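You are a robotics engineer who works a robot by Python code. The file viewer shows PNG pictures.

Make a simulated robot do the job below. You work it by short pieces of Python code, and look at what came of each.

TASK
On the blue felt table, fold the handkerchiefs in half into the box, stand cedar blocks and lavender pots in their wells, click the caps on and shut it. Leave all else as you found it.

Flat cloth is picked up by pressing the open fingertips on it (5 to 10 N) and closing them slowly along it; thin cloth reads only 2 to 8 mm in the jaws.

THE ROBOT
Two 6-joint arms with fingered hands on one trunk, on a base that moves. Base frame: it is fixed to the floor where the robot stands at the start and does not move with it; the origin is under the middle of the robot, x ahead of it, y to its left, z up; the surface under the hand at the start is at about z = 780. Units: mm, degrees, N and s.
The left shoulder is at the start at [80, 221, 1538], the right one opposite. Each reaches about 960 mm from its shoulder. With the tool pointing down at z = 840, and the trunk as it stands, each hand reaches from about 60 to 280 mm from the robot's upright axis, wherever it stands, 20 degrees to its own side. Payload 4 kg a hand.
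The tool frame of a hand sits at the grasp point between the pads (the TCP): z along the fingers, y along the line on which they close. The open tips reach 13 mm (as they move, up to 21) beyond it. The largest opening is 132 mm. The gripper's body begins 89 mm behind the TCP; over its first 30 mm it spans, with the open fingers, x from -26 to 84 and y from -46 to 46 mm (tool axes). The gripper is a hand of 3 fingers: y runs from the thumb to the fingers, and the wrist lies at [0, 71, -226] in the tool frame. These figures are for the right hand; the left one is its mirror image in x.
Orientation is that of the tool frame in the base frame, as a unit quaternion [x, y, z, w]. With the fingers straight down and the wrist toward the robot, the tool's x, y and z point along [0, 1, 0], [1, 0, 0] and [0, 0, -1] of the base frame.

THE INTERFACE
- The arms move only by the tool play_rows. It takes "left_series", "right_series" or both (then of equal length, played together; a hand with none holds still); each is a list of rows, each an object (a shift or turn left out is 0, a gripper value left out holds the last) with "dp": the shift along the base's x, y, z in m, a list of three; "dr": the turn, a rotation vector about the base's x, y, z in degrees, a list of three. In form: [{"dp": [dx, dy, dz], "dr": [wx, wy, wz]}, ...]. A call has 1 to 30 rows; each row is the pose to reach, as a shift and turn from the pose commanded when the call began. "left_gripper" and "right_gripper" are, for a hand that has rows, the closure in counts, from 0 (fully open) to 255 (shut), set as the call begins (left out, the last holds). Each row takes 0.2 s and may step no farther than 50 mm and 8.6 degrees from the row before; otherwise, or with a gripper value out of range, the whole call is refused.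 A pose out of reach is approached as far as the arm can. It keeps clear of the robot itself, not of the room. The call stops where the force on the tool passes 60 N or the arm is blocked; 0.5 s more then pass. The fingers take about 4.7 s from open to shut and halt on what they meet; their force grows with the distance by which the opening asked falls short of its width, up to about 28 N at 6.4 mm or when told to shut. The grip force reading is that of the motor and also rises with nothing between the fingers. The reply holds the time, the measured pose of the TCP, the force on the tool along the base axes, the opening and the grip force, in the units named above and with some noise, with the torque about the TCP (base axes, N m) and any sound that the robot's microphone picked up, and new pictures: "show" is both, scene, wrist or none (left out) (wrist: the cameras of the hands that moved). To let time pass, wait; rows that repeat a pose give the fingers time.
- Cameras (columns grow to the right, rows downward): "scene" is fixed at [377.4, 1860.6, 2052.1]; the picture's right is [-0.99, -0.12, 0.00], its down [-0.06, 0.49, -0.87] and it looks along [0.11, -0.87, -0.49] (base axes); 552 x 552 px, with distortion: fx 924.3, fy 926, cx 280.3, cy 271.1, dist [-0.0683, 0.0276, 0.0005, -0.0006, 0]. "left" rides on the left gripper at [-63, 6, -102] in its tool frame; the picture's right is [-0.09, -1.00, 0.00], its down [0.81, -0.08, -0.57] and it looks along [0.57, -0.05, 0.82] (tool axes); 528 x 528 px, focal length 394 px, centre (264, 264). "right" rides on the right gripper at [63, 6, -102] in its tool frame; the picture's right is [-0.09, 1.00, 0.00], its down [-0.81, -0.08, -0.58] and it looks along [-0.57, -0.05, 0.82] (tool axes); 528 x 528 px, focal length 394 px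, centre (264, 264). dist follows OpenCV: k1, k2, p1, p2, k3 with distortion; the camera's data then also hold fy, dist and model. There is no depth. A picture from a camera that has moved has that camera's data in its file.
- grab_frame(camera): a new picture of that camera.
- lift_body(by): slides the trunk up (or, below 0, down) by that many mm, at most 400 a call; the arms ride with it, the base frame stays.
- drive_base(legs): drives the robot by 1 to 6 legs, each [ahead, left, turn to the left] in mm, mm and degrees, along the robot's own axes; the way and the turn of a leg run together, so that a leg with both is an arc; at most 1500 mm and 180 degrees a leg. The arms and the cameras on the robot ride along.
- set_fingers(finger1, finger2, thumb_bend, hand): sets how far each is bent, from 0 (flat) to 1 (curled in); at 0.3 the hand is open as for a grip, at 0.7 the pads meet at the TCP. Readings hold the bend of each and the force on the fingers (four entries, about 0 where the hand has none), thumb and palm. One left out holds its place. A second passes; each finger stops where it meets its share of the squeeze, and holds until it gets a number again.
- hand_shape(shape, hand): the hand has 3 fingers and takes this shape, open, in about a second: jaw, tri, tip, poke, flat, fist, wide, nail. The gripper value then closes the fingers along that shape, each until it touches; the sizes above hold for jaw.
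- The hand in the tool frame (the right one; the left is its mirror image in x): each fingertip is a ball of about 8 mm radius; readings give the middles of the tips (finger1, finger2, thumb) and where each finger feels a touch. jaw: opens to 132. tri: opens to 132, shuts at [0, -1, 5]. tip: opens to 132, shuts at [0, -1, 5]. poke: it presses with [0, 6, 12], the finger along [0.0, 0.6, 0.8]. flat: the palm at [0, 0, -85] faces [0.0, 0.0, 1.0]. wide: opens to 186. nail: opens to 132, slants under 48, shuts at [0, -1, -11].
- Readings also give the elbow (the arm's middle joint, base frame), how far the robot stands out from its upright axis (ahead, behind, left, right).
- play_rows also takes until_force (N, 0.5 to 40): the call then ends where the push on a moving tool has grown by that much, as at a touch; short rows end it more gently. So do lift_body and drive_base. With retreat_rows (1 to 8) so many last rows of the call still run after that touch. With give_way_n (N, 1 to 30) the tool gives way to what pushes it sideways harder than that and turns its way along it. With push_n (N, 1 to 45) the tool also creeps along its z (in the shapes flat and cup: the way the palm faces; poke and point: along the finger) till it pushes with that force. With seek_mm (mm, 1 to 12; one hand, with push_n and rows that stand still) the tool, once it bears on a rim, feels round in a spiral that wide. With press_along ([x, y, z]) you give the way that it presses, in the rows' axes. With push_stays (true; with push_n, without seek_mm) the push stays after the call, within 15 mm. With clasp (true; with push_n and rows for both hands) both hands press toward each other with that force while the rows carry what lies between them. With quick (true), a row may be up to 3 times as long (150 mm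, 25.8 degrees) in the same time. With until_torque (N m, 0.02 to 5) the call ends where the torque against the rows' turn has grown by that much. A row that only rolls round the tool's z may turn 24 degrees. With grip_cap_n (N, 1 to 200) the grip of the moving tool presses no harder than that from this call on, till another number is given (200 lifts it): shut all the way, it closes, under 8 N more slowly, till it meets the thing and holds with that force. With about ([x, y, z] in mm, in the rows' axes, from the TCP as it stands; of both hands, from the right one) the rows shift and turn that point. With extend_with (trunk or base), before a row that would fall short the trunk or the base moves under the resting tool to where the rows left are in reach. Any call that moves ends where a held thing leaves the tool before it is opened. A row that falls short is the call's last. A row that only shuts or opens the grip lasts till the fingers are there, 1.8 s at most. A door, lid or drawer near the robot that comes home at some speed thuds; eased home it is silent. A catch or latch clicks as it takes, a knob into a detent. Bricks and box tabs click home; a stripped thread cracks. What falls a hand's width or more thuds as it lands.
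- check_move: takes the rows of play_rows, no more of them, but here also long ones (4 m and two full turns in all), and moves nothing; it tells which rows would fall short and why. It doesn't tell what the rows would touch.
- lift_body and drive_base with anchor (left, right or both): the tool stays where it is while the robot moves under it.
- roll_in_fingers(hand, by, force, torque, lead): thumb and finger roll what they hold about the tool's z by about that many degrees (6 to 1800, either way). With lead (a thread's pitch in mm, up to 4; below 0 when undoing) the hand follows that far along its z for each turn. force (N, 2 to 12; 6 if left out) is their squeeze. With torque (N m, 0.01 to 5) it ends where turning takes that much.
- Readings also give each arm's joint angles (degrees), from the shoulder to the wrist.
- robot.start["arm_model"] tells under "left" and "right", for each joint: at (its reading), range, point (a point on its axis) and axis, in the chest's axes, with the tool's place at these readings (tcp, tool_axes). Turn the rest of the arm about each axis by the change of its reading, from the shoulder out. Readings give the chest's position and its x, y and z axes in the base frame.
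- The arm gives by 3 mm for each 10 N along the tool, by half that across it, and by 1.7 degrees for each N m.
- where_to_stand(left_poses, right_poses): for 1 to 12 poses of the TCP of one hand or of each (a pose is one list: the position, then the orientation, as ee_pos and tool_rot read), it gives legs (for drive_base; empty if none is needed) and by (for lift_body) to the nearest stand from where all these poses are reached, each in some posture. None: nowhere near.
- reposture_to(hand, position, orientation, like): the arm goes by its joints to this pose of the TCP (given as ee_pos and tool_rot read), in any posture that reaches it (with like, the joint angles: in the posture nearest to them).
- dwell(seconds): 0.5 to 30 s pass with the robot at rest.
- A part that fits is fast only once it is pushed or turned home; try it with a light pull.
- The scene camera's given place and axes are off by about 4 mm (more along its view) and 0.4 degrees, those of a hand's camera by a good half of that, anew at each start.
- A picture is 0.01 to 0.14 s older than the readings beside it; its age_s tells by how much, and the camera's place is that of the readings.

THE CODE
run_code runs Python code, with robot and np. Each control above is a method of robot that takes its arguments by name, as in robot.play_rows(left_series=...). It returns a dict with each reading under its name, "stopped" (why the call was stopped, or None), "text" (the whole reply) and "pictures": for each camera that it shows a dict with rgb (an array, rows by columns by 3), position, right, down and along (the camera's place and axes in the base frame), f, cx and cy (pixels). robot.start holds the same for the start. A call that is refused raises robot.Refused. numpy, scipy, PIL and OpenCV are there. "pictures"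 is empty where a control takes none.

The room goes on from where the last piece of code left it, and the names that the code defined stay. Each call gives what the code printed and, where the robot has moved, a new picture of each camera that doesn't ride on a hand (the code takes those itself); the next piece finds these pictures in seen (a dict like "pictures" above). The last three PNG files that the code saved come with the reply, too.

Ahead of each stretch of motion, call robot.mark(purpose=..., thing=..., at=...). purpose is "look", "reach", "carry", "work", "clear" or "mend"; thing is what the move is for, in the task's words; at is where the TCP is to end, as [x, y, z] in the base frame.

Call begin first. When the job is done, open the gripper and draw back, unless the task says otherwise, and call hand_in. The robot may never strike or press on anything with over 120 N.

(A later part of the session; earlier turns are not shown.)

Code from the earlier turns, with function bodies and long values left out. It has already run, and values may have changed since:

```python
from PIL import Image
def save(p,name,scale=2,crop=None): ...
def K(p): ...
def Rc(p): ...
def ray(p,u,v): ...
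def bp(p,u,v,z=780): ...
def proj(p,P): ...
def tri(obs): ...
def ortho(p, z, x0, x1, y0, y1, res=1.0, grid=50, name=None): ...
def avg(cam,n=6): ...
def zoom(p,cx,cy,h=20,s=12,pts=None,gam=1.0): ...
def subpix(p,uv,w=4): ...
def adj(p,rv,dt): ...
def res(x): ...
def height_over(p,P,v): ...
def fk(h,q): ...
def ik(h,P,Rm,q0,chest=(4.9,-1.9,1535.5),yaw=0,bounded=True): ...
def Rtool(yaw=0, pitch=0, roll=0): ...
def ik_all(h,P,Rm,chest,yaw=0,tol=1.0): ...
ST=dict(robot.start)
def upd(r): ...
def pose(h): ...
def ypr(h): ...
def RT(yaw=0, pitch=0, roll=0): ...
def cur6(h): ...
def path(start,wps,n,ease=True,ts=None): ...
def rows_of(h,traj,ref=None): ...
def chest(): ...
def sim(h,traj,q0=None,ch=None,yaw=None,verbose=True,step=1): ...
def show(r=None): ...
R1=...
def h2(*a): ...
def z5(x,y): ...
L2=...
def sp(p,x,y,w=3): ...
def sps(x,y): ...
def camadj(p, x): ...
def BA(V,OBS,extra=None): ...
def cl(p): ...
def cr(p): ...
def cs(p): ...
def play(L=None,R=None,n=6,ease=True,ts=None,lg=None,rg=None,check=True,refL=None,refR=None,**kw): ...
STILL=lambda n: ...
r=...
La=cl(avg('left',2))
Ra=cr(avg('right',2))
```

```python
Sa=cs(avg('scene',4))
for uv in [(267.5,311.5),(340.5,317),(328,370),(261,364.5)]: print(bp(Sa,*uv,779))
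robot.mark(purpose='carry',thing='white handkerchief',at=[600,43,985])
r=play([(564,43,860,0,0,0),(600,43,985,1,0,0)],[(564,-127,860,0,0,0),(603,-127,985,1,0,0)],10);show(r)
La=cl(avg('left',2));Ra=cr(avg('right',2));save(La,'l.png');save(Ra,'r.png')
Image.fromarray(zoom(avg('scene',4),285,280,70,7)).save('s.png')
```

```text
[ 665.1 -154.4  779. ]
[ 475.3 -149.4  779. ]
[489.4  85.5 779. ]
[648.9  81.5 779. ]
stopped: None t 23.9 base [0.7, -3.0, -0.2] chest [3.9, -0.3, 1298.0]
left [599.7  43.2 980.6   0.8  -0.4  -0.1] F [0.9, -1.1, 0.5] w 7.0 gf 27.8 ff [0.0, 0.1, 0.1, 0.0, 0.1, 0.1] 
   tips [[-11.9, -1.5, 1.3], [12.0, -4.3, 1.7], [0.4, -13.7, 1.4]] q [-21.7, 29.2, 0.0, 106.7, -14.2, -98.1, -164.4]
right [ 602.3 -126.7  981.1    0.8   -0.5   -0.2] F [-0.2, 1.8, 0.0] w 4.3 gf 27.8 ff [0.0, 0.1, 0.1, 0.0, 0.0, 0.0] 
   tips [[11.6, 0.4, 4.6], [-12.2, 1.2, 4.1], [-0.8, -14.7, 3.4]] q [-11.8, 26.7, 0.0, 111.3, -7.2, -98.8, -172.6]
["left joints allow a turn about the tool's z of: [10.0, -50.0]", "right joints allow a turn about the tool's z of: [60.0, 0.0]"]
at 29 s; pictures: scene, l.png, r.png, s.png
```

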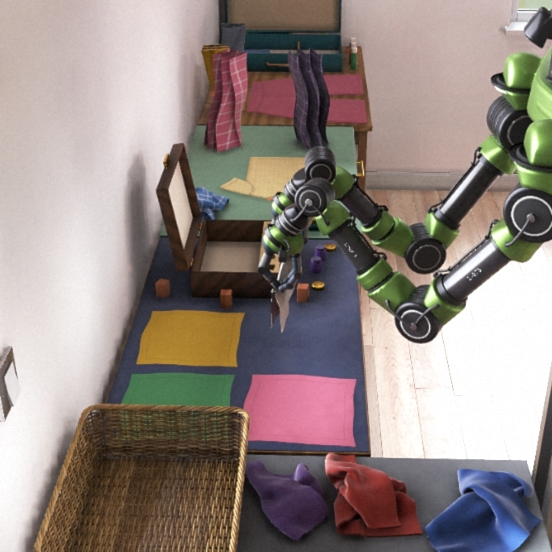

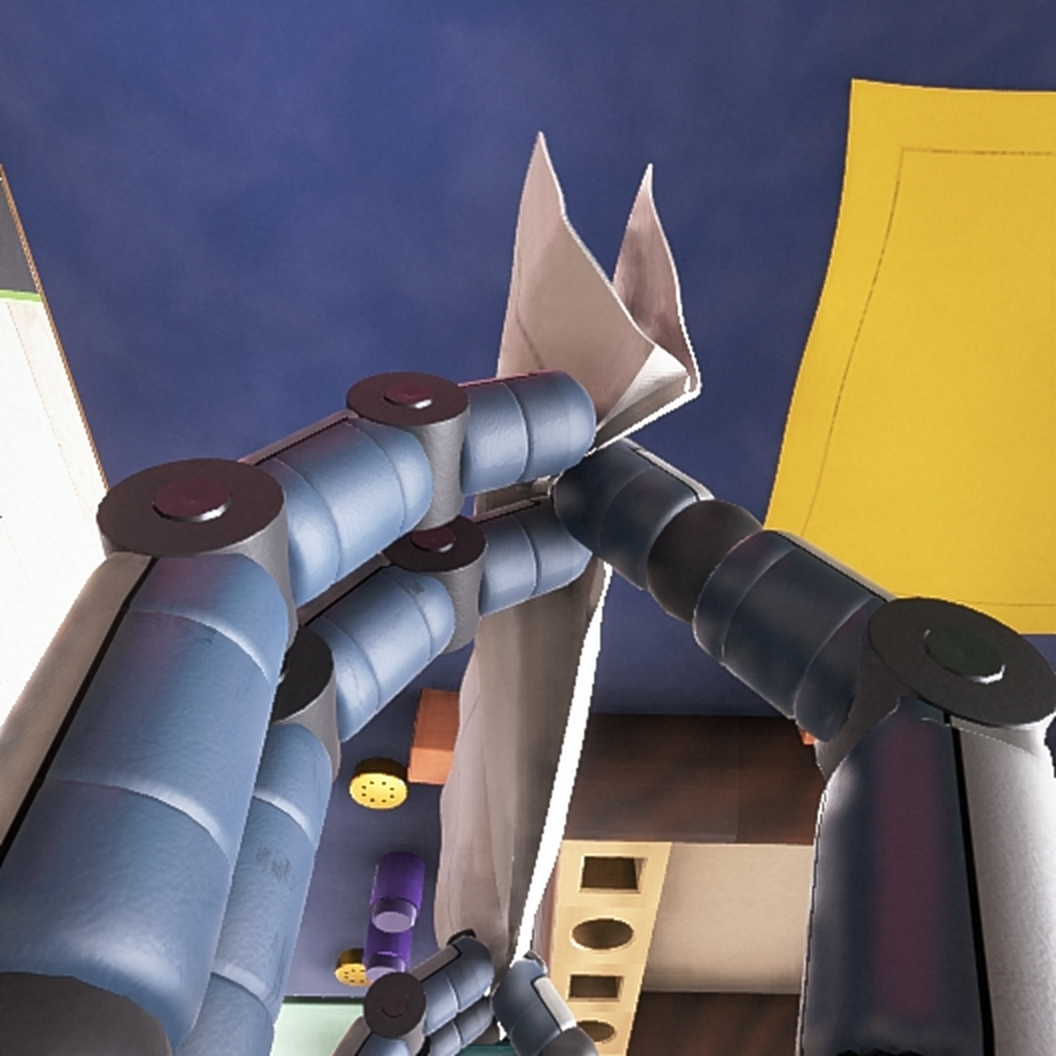

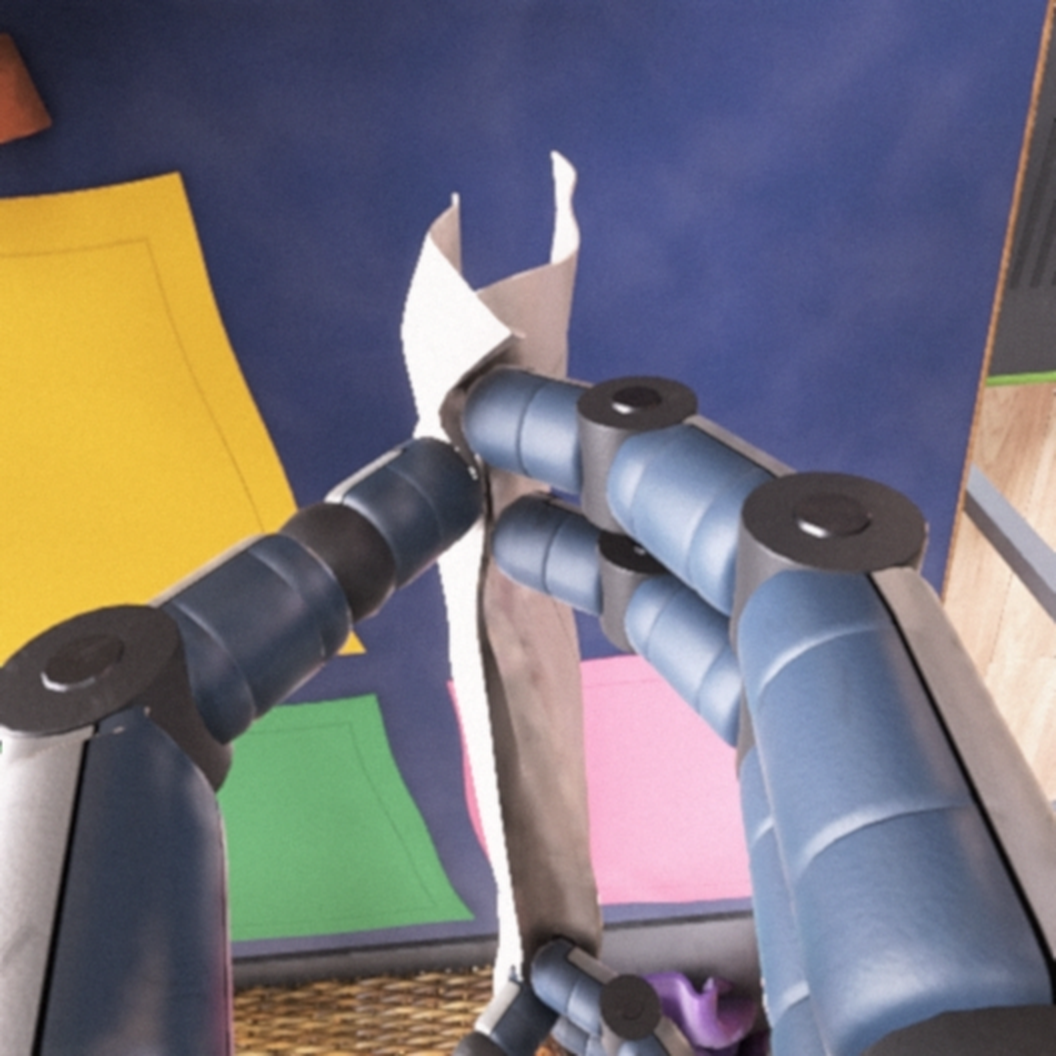

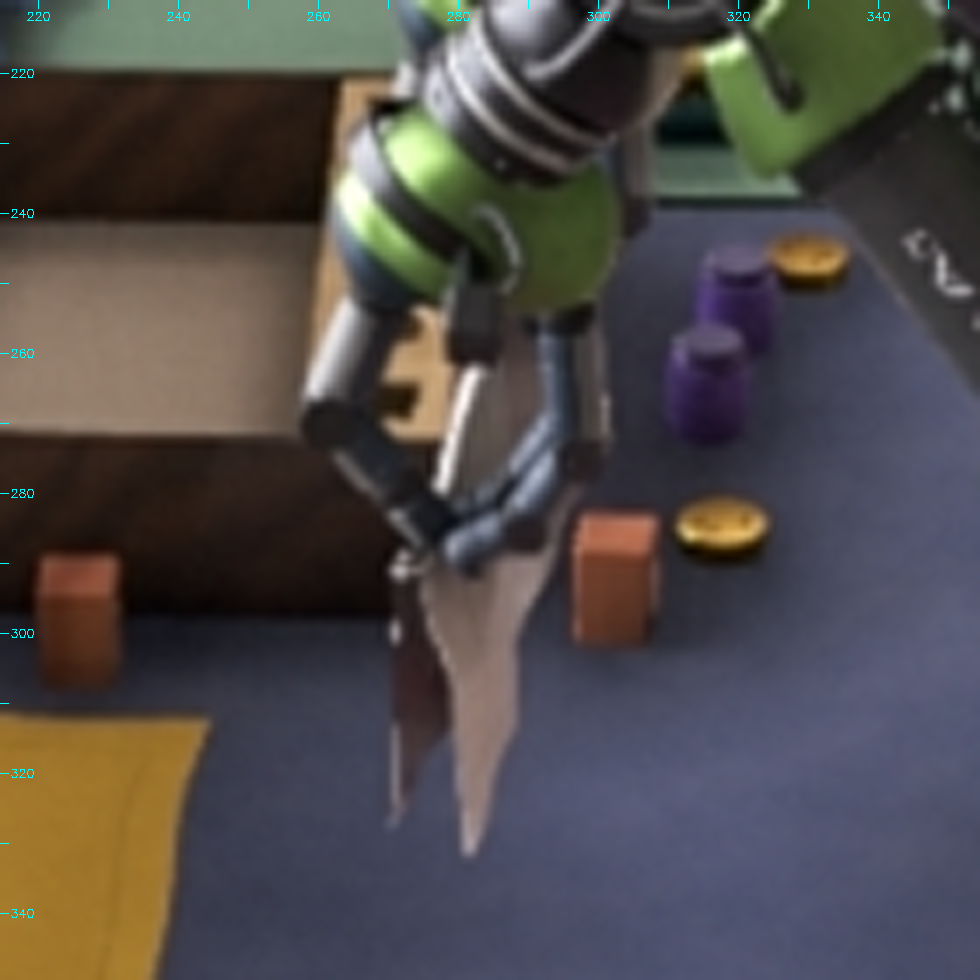

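```python
Sa=cs(avg('scene',4))
print(tri([(La,*h2(541,131)),(Sa,281.7,332)]),tri([(La,*h2(651,164)),(Sa,270.7,328)]),tri([(La,*h2(698,385)),(Sa,271.5,290.5)]))
for y in(-155,-165): 
    for uv in [(553,150),(456,193)]:
        rr=ray(Ra,*h2(*uv));o=Ra['position'];print(y,o+rr*(y-o[1])/rr[1])
print('knuckles',tri([(La,*h2(192,500)),(Sa,297.5,276.5)]),tri([(La,*h2(968,655)),(Sa,261,270)]))
BY=4.7
ex=np.array([np.cos(np.radians(BY)),np.sin(np.radians(BY)),0]);ey=np.array([-ex[1],ex[0],0])
W3=np.array([687.5,-382.2,0])
def box(a,b,z): return W3+ex*(a+29.5)+ey*b+np.array([0,0,z])   # a=0 at the shelf's inner face
def tobox(P): d=np.array(P)-W3;return np.array([d@ex-29.5,d@ey,P[2]])
R1c=cr(R1);L2c=cl(L2)
for n,p,uv,z in [('shelf far right',R1c,(226,675),851),('rim far right',R1c,(340,896),853),('rim far left',R1c,(922,843),853),('floor FR',R1c,(369,785),783),('floor FL',R1c,(864,730),783),('shelf L',L2c,(716,689),851),('front L',L2c,(617,686),853)]:
    print(n,tobox(bp(p,*h2(*uv),z)))
print(tobox(tri([(R1c,*h2(369,785)),(L2c,*h2(850,868))])[0]))
for b in [(90,-440,4.7),(110,-440,4.7),(90,-420,0),(60,-440,4.7)]:
    print(b)
    for h,s in(('left',1),('right',-1)):
        sim(h,[np.r_[box(a,s*85,z),BY,pt,0] for a,z,pt in[(140,980,0),(140,890,0),(140,890,10),(50,805,0),(45,805,-10)]],ch=np.array([b[0]+3,b[1],1296]),yaw=b[2])
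```

```text
(array([599.8,  79.3, 873.2]), [array([-0.9,  0. ]), array([-0.2, -0. ])]) (array([626. ,  76.1, 880.3]), [array([-1.3, -0.1]), array([-0.3, -0.1])]) (array([624.8,  61.9, 972.9]), [array([-0.9, -0.2]), array([-0.2, -0. ])])
-155 [ 592.  -155.   860.8]
-155 [ 614.3 -155.   901.3]
-165 [ 593.3 -165.   920.4]
-165 [ 609.6 -165.   950. ]
knuckles (array([ 564.9,   61. , 1013.4]), [array([ 1.6, -1.1]), array([ 0.1, -0.1])]) (array([ 648.9,   53.7, 1019.9]), [array([1.4, 1.8]), array([0.1, 0.2])])
shelf far right [  -1.3 -151.4  851. ]
rim far right [ 172.3 -155.8  853. ]
rim far left [176.7 158.  853. ]
floor FR [ 168.8 -150.   783. ]
floor FL [170.  151.8 783. ]
shelf L [ -2.7 148.5 851. ]
front L [-63.1 153.8 853. ]
[ 168.3 -149.8  783.6]
(90, -440, 4.7)
left
[[ 849 -284  980    5    0    0  -12   50   67   -8  -78 -169    0]
 [ 849 -284  890    5    0    0  -12   45   60   -8  -66 -168    0]
 [ 849 -284  890    5   10    0  -12   38   71  -11  -60 -166    0]
 [ 760 -291  805    5    0    0  -14   27   77  -10  -66 -166    0]
 [ 755 -291  805    5  -10    0  -13   33   69   -7  -73 -167    0]]
right
[[ 863 -453  980    5    0    0  -13   50   66   -8  -77 -168    0]
 [ 863 -453  890    5    0    0  -13   46   59   -9  -66 -166    0]
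 [ 863 -453  890    5   10    0  -14   38   70  -12  -60 -165    0]
 [ 774 -460  805    5    0    0  -15   28   76  -10  -66 -164    0]
 [ 769 -461  805    5  -10    0  -14   34   68   -7  -73 -165    0]]
(110, -440, 4.7)
left
[[ 849 -284  980    5    0    0  -12   47   73   -8  -81 -170    0]
 [ 849 -284  890    5    0    0  -12   42   67   -8  -70 -168    0]
 [ 849 -284  890    5   10    0  -13   35   77  -11  -63 -167    0]
 [ 760 -291  805    5    0    0  -14   24   82  -10  -68 -166    0]
 [ 755 -291  805    5  -10    0  -13   30   75   -7  -75 -167    0]]
right
[[ 863 -453  980    5    0    0  -14   47   72   -9  -80 -168    0]
 [ 863 -453  890    5    0    0  -14   42   66   -9  -69 -166    0]
 [ 863 -453  890    5   10    0  -14   35   76  -12  -62 -165    0]
 [ 774 -460  805    5    0    0  -16   25   81  -11  -68 -163    0]
 [ 769 -461  805    5  -10    0  -15   31   73   -8  -75 -165    0]]
(90, -420, 0)
left
[[ 849 -284  980    5    0    0   -9   47   72   -9  -80 -168    0]
 [ 849 -284  890    5    0    0   -9   42   66   -9  -69 -167    0]
 [ 849 -284  890    5   10    0   -9   35   76  -12  -62 -165    0]
 [ 760 -291  805    5    0    0  -11   25   81  -11  -68 -164    0]
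 [ 755 -291  805    5  -10    0  -10   30   73   -7  -75 -165    0]]
right
[[ 863 -453  980    5    0    0  -16   53   61   -7  -75 -169    0]
 [ 863 -453  890    5    0    0  -16   49   53   -8  -63 -167    0]
 [ 863 -453  890    5   10    0  -17   41   66  -11  -58 -166    0]
 [ 774 -460  805    5    0    0  -18   30   73   -9  -64 -166    0]
 [ 769 -461  805    5  -10    0  -17   36   64   -6  -71 -167    0]]
(60, -440, 4.7)
left
[[ 849 -284  980    5    0    0  -11   56   55   -8  -72 -169    0]
 [ 849 -284  890    5    0    0  -11   52   47   -8  -60 -167    0]
 [ 849 -284  890    5   10    0  -12   43   61  -11  -56 -166    0]
 [ 760 -291  805    5    0    0  -13   32   69  -10  -63 -165    0]
 [ 755 -291  805    5  -10    0  -12   39   59   -7  -69 -167    0]]
right
[[ 863 -453  980    5    0    0  -12   56   55   -8  -72 -168    0]
 [ 863 -453  890    5    0    0  -12   53   46   -9  -60 -166    0]
 [ 863 -453  890    5   10    0  -13   44   60  -12  -55 -165    0]
 [ 774 -460  805    5    0    0  -14   33   68  -10  -62 -164    0]
 [ 769 -461  805    5  -10    0  -13   39   58   -7  -68 -166    0]]
at 33 s; pictures: none, as the robot has not moved
```

```python
def drive_to(x,y,th,**kw):
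    x0,y0,t0=ST['robot x, y, heading'];d=th-t0;a=np.radians(t0+d/2)
    v=np.array([[np.cos(a),np.sin(a)],[-np.sin(a),np.cos(a)]])@np.array([x-x0,y-y0])/np.sinc(np.radians(d)/2/np.pi)
    return upd(robot.drive_base(legs=[[float(v[0]),float(v[1]),float(d)]],**kw))
def pair(a,z,pt,half=85,b=0):
    return tuple(box(a,b+half,z))+(BY,pt,0),tuple(box(a,b-half,z))+(BY,pt,0)
def play2(lst,n,half=85,b=0,**kw):
    P=[pair(*w,half=half,b=b) for w in lst]
    return play([p[0] for p in P],[p[1] for p in P],n,**kw)
robot.mark(purpose='carry',thing='white handkerchief',at=[float(v) for v in box(45,85,801)])
r=drive_to(80,-435,4.7);show(r)
r=play2([(85,983,12),(115,950,18)],9);show(r)
La=cl(avg('left',2));Ra=cr(avg('right',2));save(La,'l.png');save(Ra,'r.png')
Sa=cs(avg('scene',4));Image.fromarray(zoom(Sa,240,210,90,6)).save('s.png')
```

```text
stopped: None t 35.9 base [76.5, -432.3, 4.7] chest [83.5, -432.1, 1298.0]
left [ 674.5 -342.5  980.5    5.7   -0.6    0.1] F [-0.1, -1.1, 0.5] w 7.0 gf 27.7 ff [0.0, 0.1, 0.0, 0.0, 0.1, 0.1] 
   tips [[-11.9, -1.5, 1.3], [12.0, -4.3, 1.7], [0.4, -13.7, 1.4]] q [-21.8, 29.3, 0.0, 106.5, -14.8, -98.2, -164.1]
right [ 690.  -511.5  981.     5.3   -0.5   -0.1] F [0.1, 2.1, 0.0] w 4.3 gf 28.3 ff [0.0, 0.0, 0.0, 0.0, 0.0, 0.0] 
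   tips [[11.6, 0.4, 4.6], [-12.2, 1.2, 4.1], [-0.8, -14.7, 3.4]] q [-11.8, 26.7, 0.0, 111.2, -7.2, -98.8, -172.6]
[]
stopped: None t 38.9 base [76.4, -432.5, 4.7] chest [84.2, -433.9, 1298.0]
left [ 824.7 -287.3  950.2    4.8   18.    -0.2] F [0.7, -1.3, 0.0] w 7.0 gf 28.3 ff [0.0, 0.0, 0.0, 0.0, 0.0, 0.0] 
   tips [[-11.9, -1.5, 1.3], [12.0, -4.3, 1.7], [0.4, -13.7, 1.4]] q [-14.0, 32.9, 0.0, 87.7, -13.4, -63.7, -166.3]
right [ 838.6 -456.1  949.5    4.9   17.8    0.2] F [-0.7, 2.6, 0.3] w 4.3 gf 28.4 ff [0.1, 0.0, 0.1, 0.0, 0.1, 0.1] 
   tips [[11.6, 0.4, 4.6], [-11.5, 1.0, 3.1], [-0.8, -14.7, 3.4]] q [-14.5, 33.3, 0.0, 87.0, -13.1, -63.6, -166.5]
["left joints allow a turn about the tool's z of: [0.0, -110.0]", "right joints allow a turn about the tool's z of: [110.0, 0.0]"]
at 40 s; pictures: scene, l.png, r.png, s.png
```

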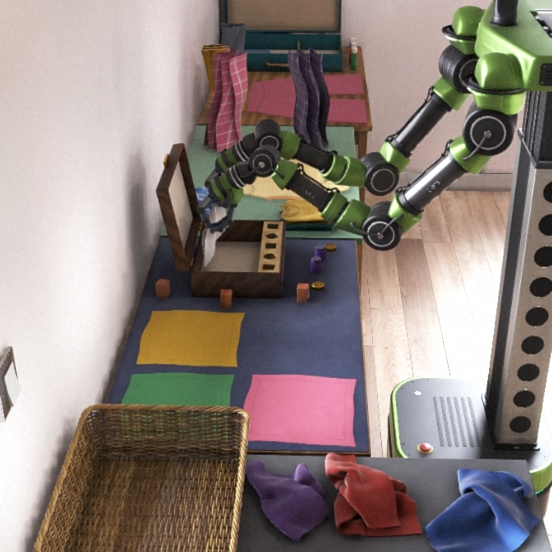

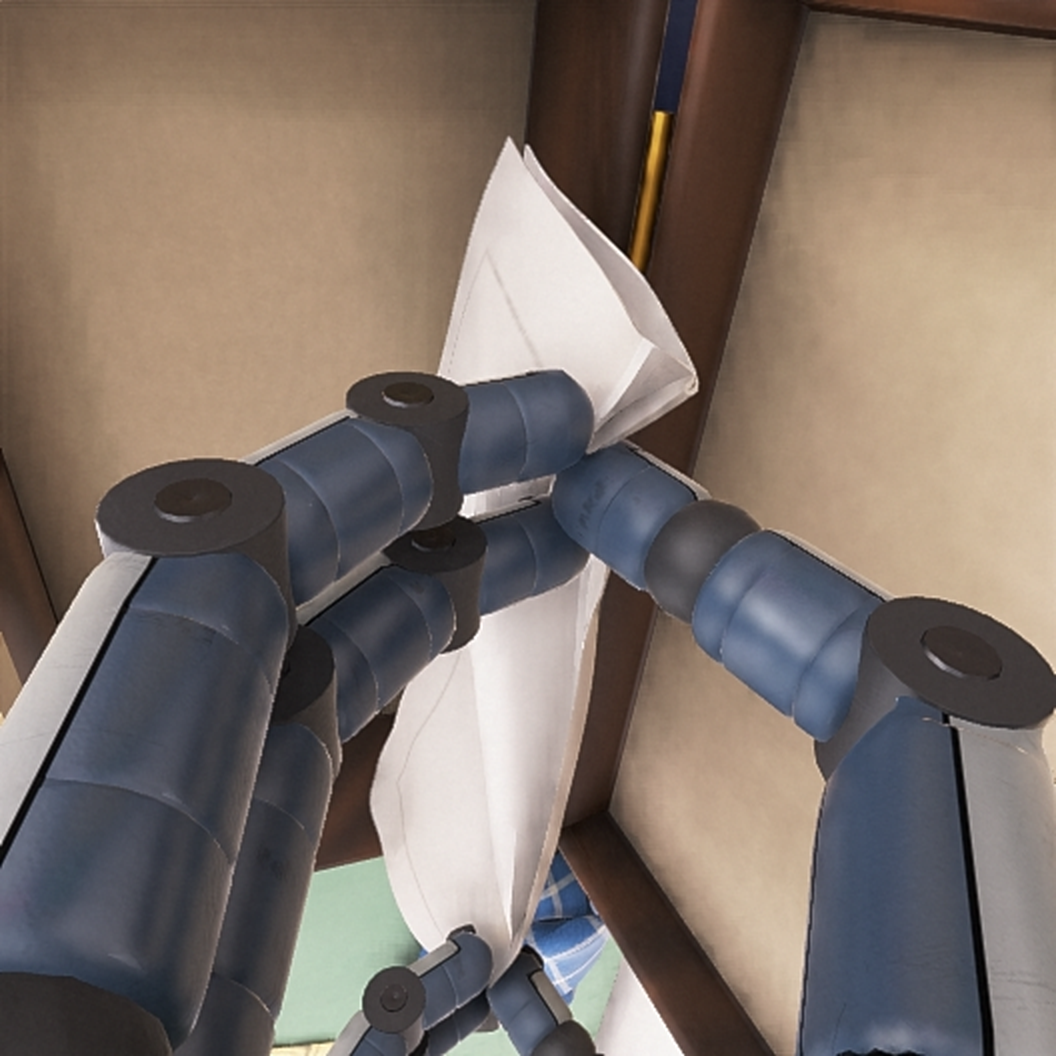

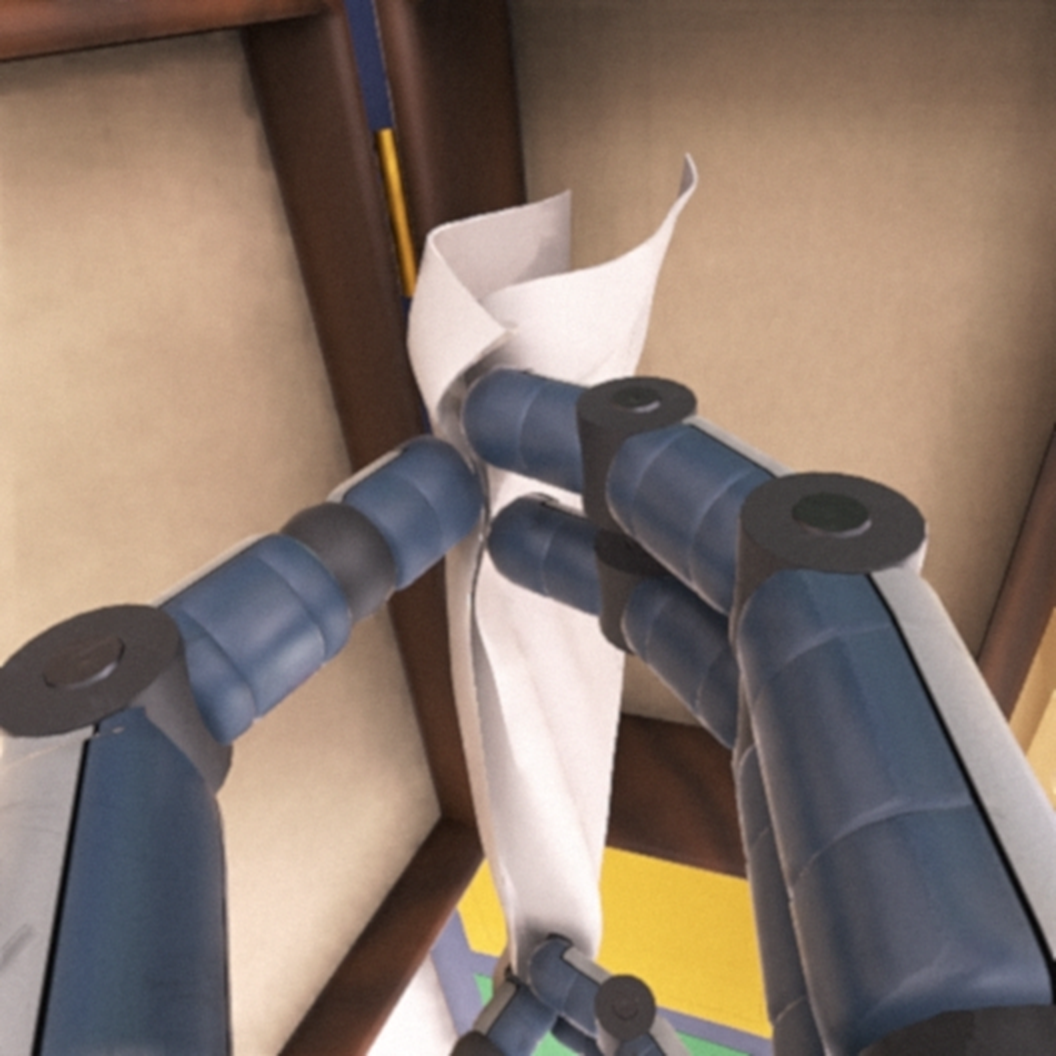

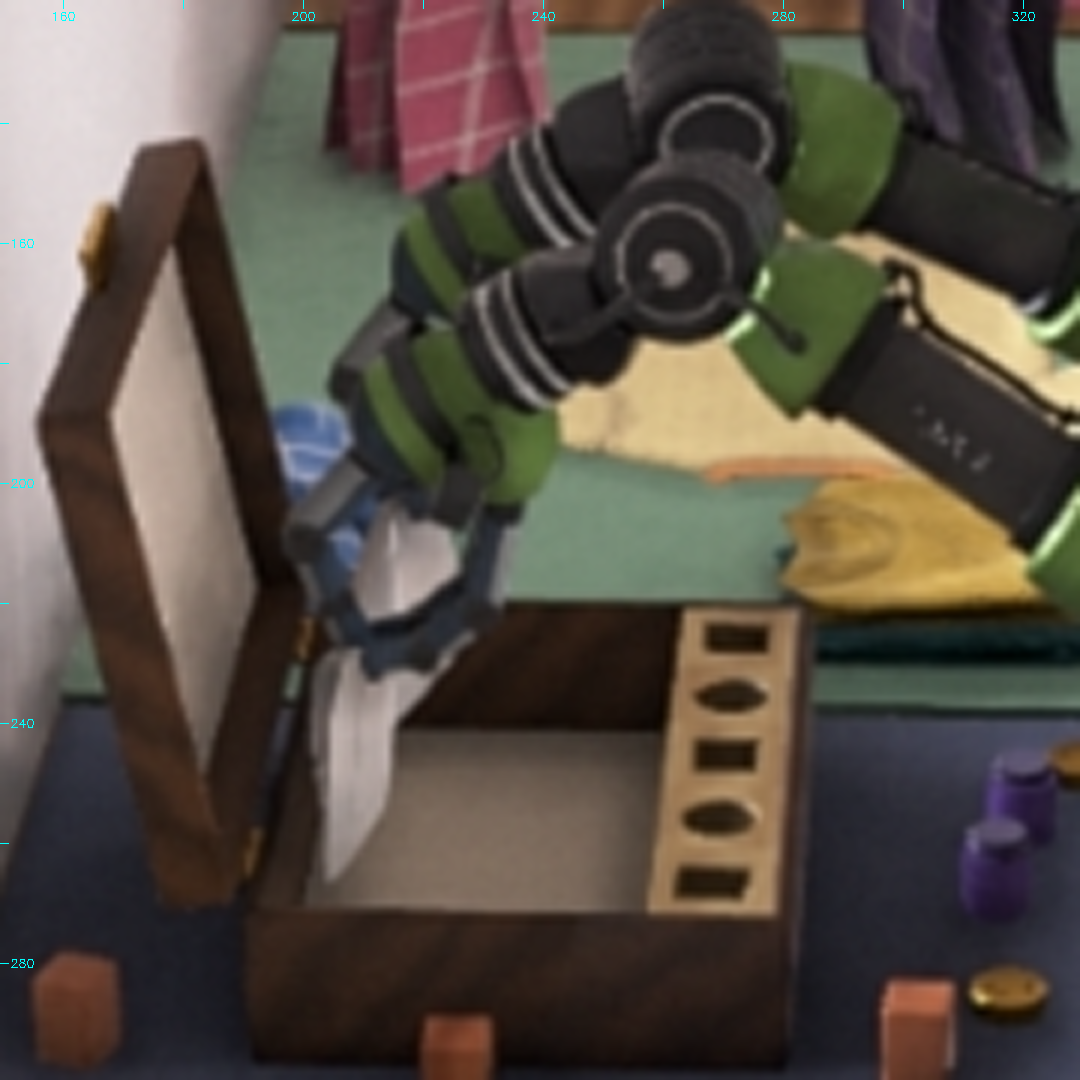

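```python
X,e=tri([(La,*h2(510,137)),(Sa,204.3,266.3)]);print(tobox(X),e)
for uv in [(689,153),(569,190)]: print(tobox(bp(Ra,*h2(*uv),843)))
print('near layer middle',tobox(bp(La,*h2(372,800),845)))
print('floor edge L',tobox(bp(La,*h2(535,20),783.5)),tobox(bp(La,*h2(526,130),783.5)),'R',tobox(bp(Ra,*h2(512,20),783.5)),tobox(bp(Ra,*h2(526,190),783.5)))
print('left floor edge from R',tobox(bp(Ra,*h2(650,718),783.5)),'left rim',tobox(bp(Ra,*h2(700,866),853)),'right rim from L',tobox(bp(La,*h2(350,864),853)))
print('lid panel corners',tobox(tri([(La,*h2(610,812)),(Sa,192.6,216.5)])[0]))
print('lid top near corner',tobox(tri([(Sa,167.5,188.5),(Sa,167.5,188.5)])[0]) if 0 else '')
def hitb(p,uv,b):
    rr=ray(p,*uv);o=np.array(p['position']);t=(b-(o-W3)@ey)/(rr@ey);return tobox(o+t*rr)
for n,uv,b in [('lid rim top L',(167.3,188.5),157),('lid back top L',(156,189.5),157),('lid rim bottom L',(188,270),157),('lid back bottom L',(176.5,270.3),157),('lid rim top R',(183,142.5),-157),('lid back top R',(172.5,143.5),-157),('clasp',(165.5,160),0)]:
    print(n,hitb(Sa,uv,b))
```

```text
[141.4 117.8 848.2] [array([-2.1, -0.3]), array([-0.4, -0.1])]
[ 106.5 -113.3  843. ]
[ 136.  -105.7  843. ]
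near layer middle [ 106.1 -129.   845. ]
floor edge L [168.4 138.9 783.5] [168.5 109.6 783.5] R [ 167.9 -139.6  783.5] [168.1 -92.4 783.5]
left floor edge from R [127.3 155.  783.5] left rim [ 92.9 159.6 853. ] right rim from L [  95.2 -157.3  853. ]
lid panel corners [ 202.  -136.   870.1]
lid top near corner 
lid rim top L [ 218.4  157.  1091.6]
lid back top L [ 247.1  157.  1088.6]
lid rim bottom L [178.7 157.  858. ]
lid back bottom L [209.2 157.  856.6]
lid rim top R [ 220.4 -157.  1090. ]
lid back top R [ 250.3 -157.  1086.7]
clasp [ 245.6   -0.  1102.6]
at 40 s; pictures: none, as the robot has not moved
```

```python
robot.mark(purpose='work',thing='white handkerchief',at=[float(v) for v in box(45,85,809)])
r=play2([(146,920,18),(153,895,18)],5);show(r)
Lb=cl(avg('left',1));Rb=cr(avg('right',1))
r=play2([(136,887,15),(116,875,11),(96,858,6),(76,839,0),(59,822,-6),(45,809,-10)],14);show(r)
La=cl(avg('left',2));Ra=cr(avg('right',2));save(La,'l.png');save(Ra,'r.png')
Sa=cs(avg('scene',4));Image.fromarray(np.hstack([zoom(Sa,240,240,66,4),Lb['rgb'],Rb['rgb']])).save('s.png')
```

```text
stopped: None t 41.3 base [76.4, -432.5, 4.7] chest [84.4, -433.8, 1298.0]
left [ 862.1 -282.8  894.5    4.6   17.9    0.3] F [0.3, -1.8, 0.4] w 7.0 gf 27.8 ff [0.0, 0.0, 0.0, 0.1, 0.1, 0.0] 
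   tips [[-11.9, -1.5, 1.3], [12.0, -4.3, 1.7], [0.4, -13.7, 1.4]] q [-13.1, 35.8, 0.0, 72.8, -14.5, -52.2, -164.2]
right [ 876.3 -452.   895.2    4.7   18.2   -0.3] F [-0.7, 3.2, 0.2] w 4.3 gf 28.0 ff [0.1, 0.0, 0.1, 0.0, 0.1, 0.1] 
   tips [[11.6, 0.4, 4.6], [-11.5, 1.0, 3.1], [-0.8, -14.7, 3.4]] q [-13.9, 36.2, 0.0, 72.2, -15.2, -51.8, -163.4]
["left joints allow a turn about the tool's z of: [0.0, -110.0]", "right joints allow a turn about the tool's z of: [110.0, 0.0]"]
stopped: None t 45.9 base [76.4, -432.5, 4.7] chest [84.2, -433.8, 1298.0]
left [ 755.5 -291.   809.9    4.5   -9.6   -0.1] F [0.6, -1.9, 1.4] w 7.0 gf 27.8 ff [0.0, 0.0, 0.0, 0.0, 0.0, 0.0] 
   tips [[-11.9, -1.5, 1.3], [12.0, -4.3, 1.7], [0.4, -13.7, 1.4]] q [-12.9, 34.1, 0.0, 68.5, -6.8, -72.7, -166.6]
right [ 768.9 -460.6  809.1    4.7   -9.8   -0.2] F [0.2, 2.6, 0.6] w 4.3 gf 28.0 ff [0.0, 0.0, 0.0, 0.0, 0.1, 0.0] 
   tips [[11.6, 0.4, 4.6], [-11.9, 0.6, 4.2], [-0.8, -14.7, 3.4]] q [-13.9, 34.7, 0.0, 67.3, -7.3, -72.5, -166.0]
["left joints allow a turn about the tool's z of: [0.0, -80.0]", "right joints allow a turn about the tool's z of: [80.0, 0.0]"]
at 46 s; pictures: scene, l.png, r.png, s.png
```

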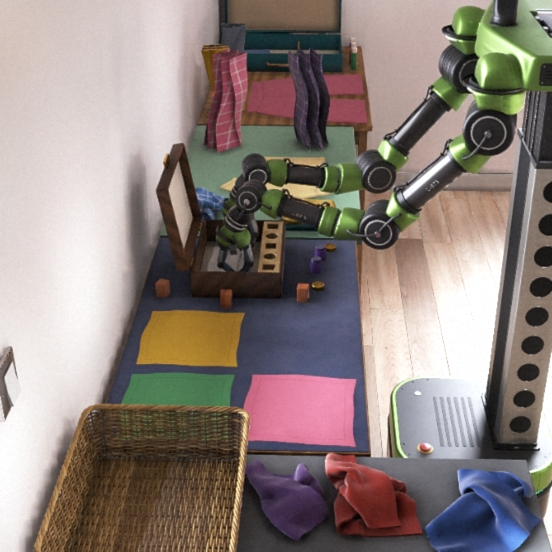

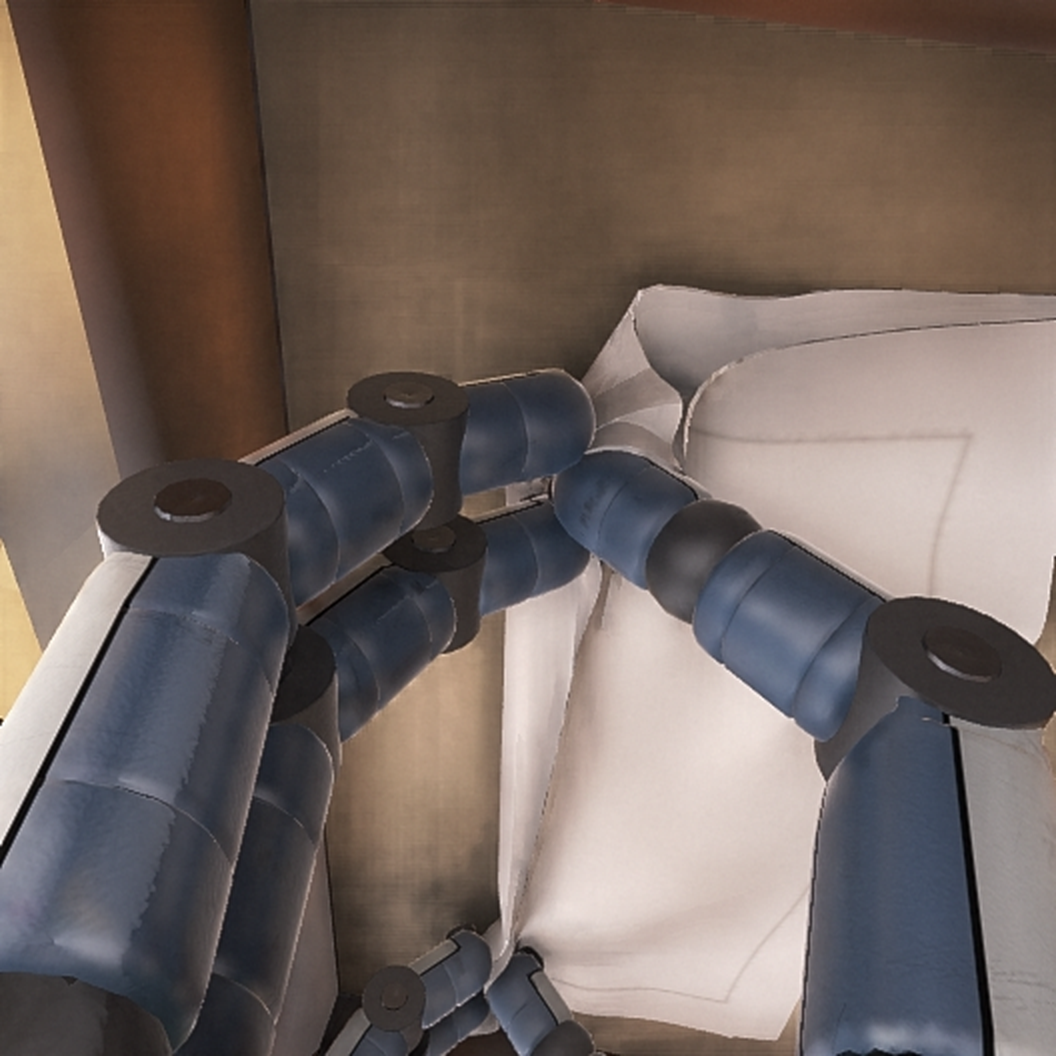

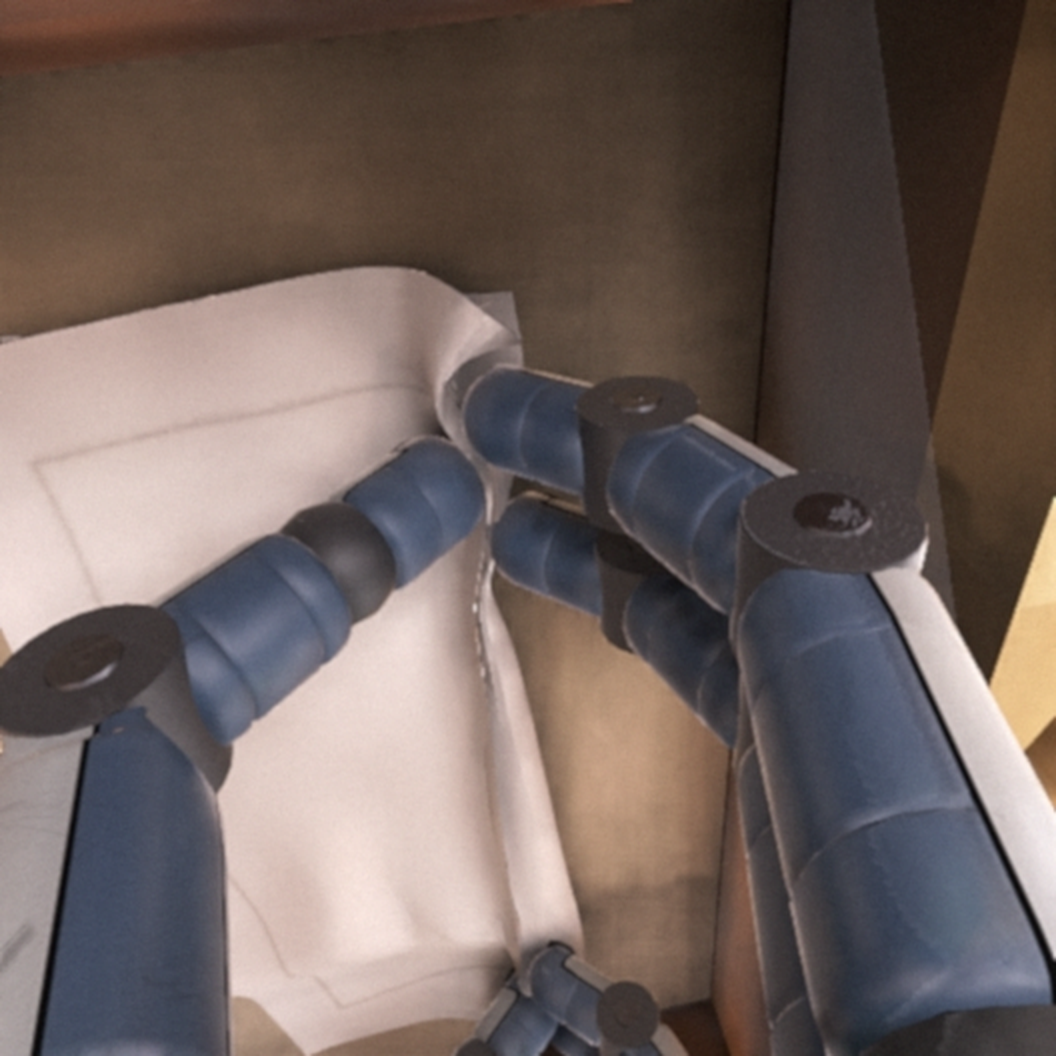

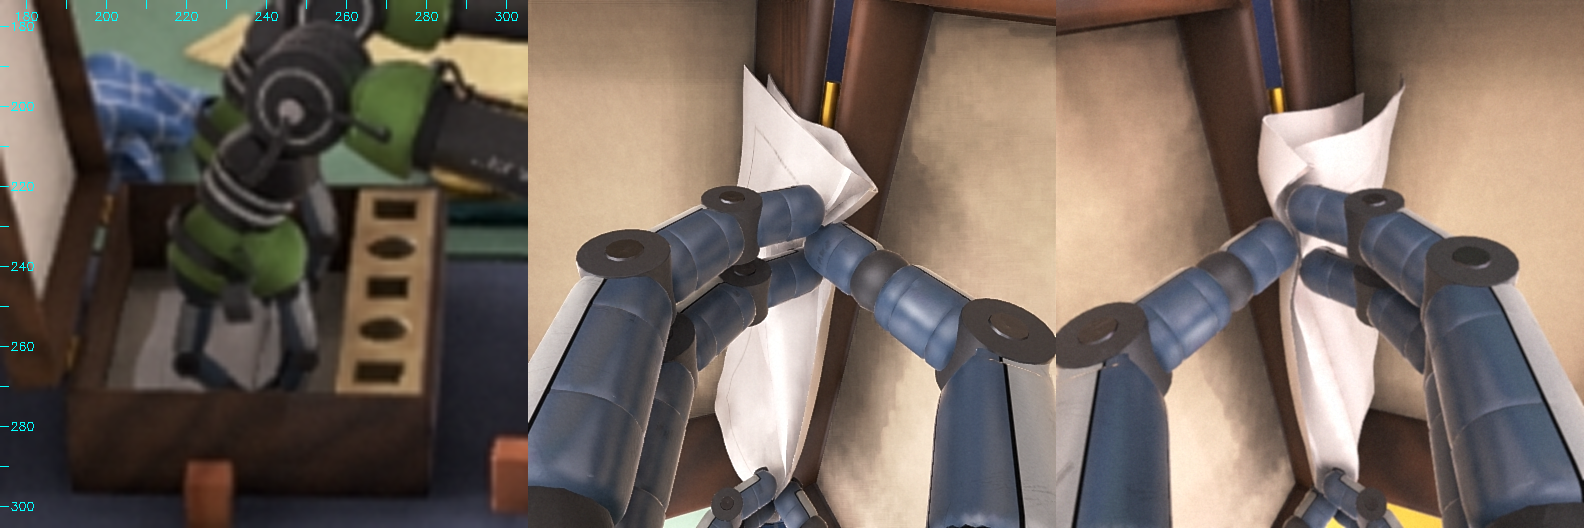

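```python
robot.mark(purpose='clear',thing='white handkerchief',at=[float(v) for v in box(50,85,930)])
r=play2([(50,810,-10)],4,lg=212,rg=212);show(r)
Lb=cl(avg('left',1));Rb=cr(avg('right',1))
r=play2([(51,845,-8),(52,930,0)],7);show(r)
La=cl(avg('left',2));Ra=cr(avg('right',2));save(La,'l.png');save(Ra,'r.png')
Sa=cs(avg('scene',4));Image.fromarray(np.hstack([zoom(Sa,240,240,66,4),Lb['rgb'],Rb['rgb']])).save('s.png')
```

```text
stopped: None t 47.7 base [76.4, -432.5, 4.7] chest [84.4, -433.8, 1298.0]
left [ 759.4 -290.6  809.     4.6  -10.2   -0.1] F [0.0, 0.2, 0.8] w 22.4 gf 0.1 ff [0.0, 0.1, 0.0, 0.1, 0.1, 0.1] 
   tips [[-12.0, 18.7, 6.0], [10.6, 18.6, 4.8], [-0.1, -22.0, 4.1]] q [-12.8, 35.3, 0.0, 66.5, -6.6, -72.5, -166.7]
right [ 773.8 -460.7  809.8    4.3   -9.9    0.4] F [-0.4, -0.1, 0.2] w 24.0 gf 0.1 ff [0.0, 0.0, 0.0, 0.0, 0.0, 0.0] 
   tips [[11.9, 18.8, 5.1], [-12.1, 19.0, 5.5], [-0.1, -19.6, 3.9]] q [-13.6, 35.6, 0.0, 65.9, -7.0, -72.1, -165.6]
["left joints allow a turn about the tool's z of: [0.0, -80.0]", "right joints allow a turn about the tool's z of: [80.0, 0.0]"]
stopped: None t 49.8 base [76.4, -432.5, 4.7] chest [84.4, -433.8, 1297.9]
left [ 761.7 -290.9  930.5    4.9   -0.2    0.4] F [-0.5, 0.3, 0.0] w 22.4 gf 0.0 ff [0.0, 0.0, 0.0, 0.1, 0.0, 0.0] 
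   tips [[-12.0, 18.7, 6.0], [10.6, 18.6, 4.8], [0.1, -20.0, 3.9]] q [-14.0, 34.4, 0.0, 87.6, -9.7, -83.0, -167.8]
right [ 775.4 -459.4  930.     4.9   -0.1   -0.1] F [0.1, -0.3, 0.2] w 24.0 gf 0.0 ff [0.0, 0.0, 0.0, 0.0, 0.1, 0.0] 
   tips [[11.9, 18.8, 5.1], [-12.1, 19.0, 5.5], [-0.1, -19.6, 3.9]] q [-14.7, 34.6, 0.0, 87.0, -9.3, -82.5, -167.8]
["left joints allow a turn about the tool's z of: [0.0, -80.0]", "right joints allow a turn about the tool's z of: [80.0, 0.0]"]
at 50 s; pictures: scene, l.png, r.png, s.png
```

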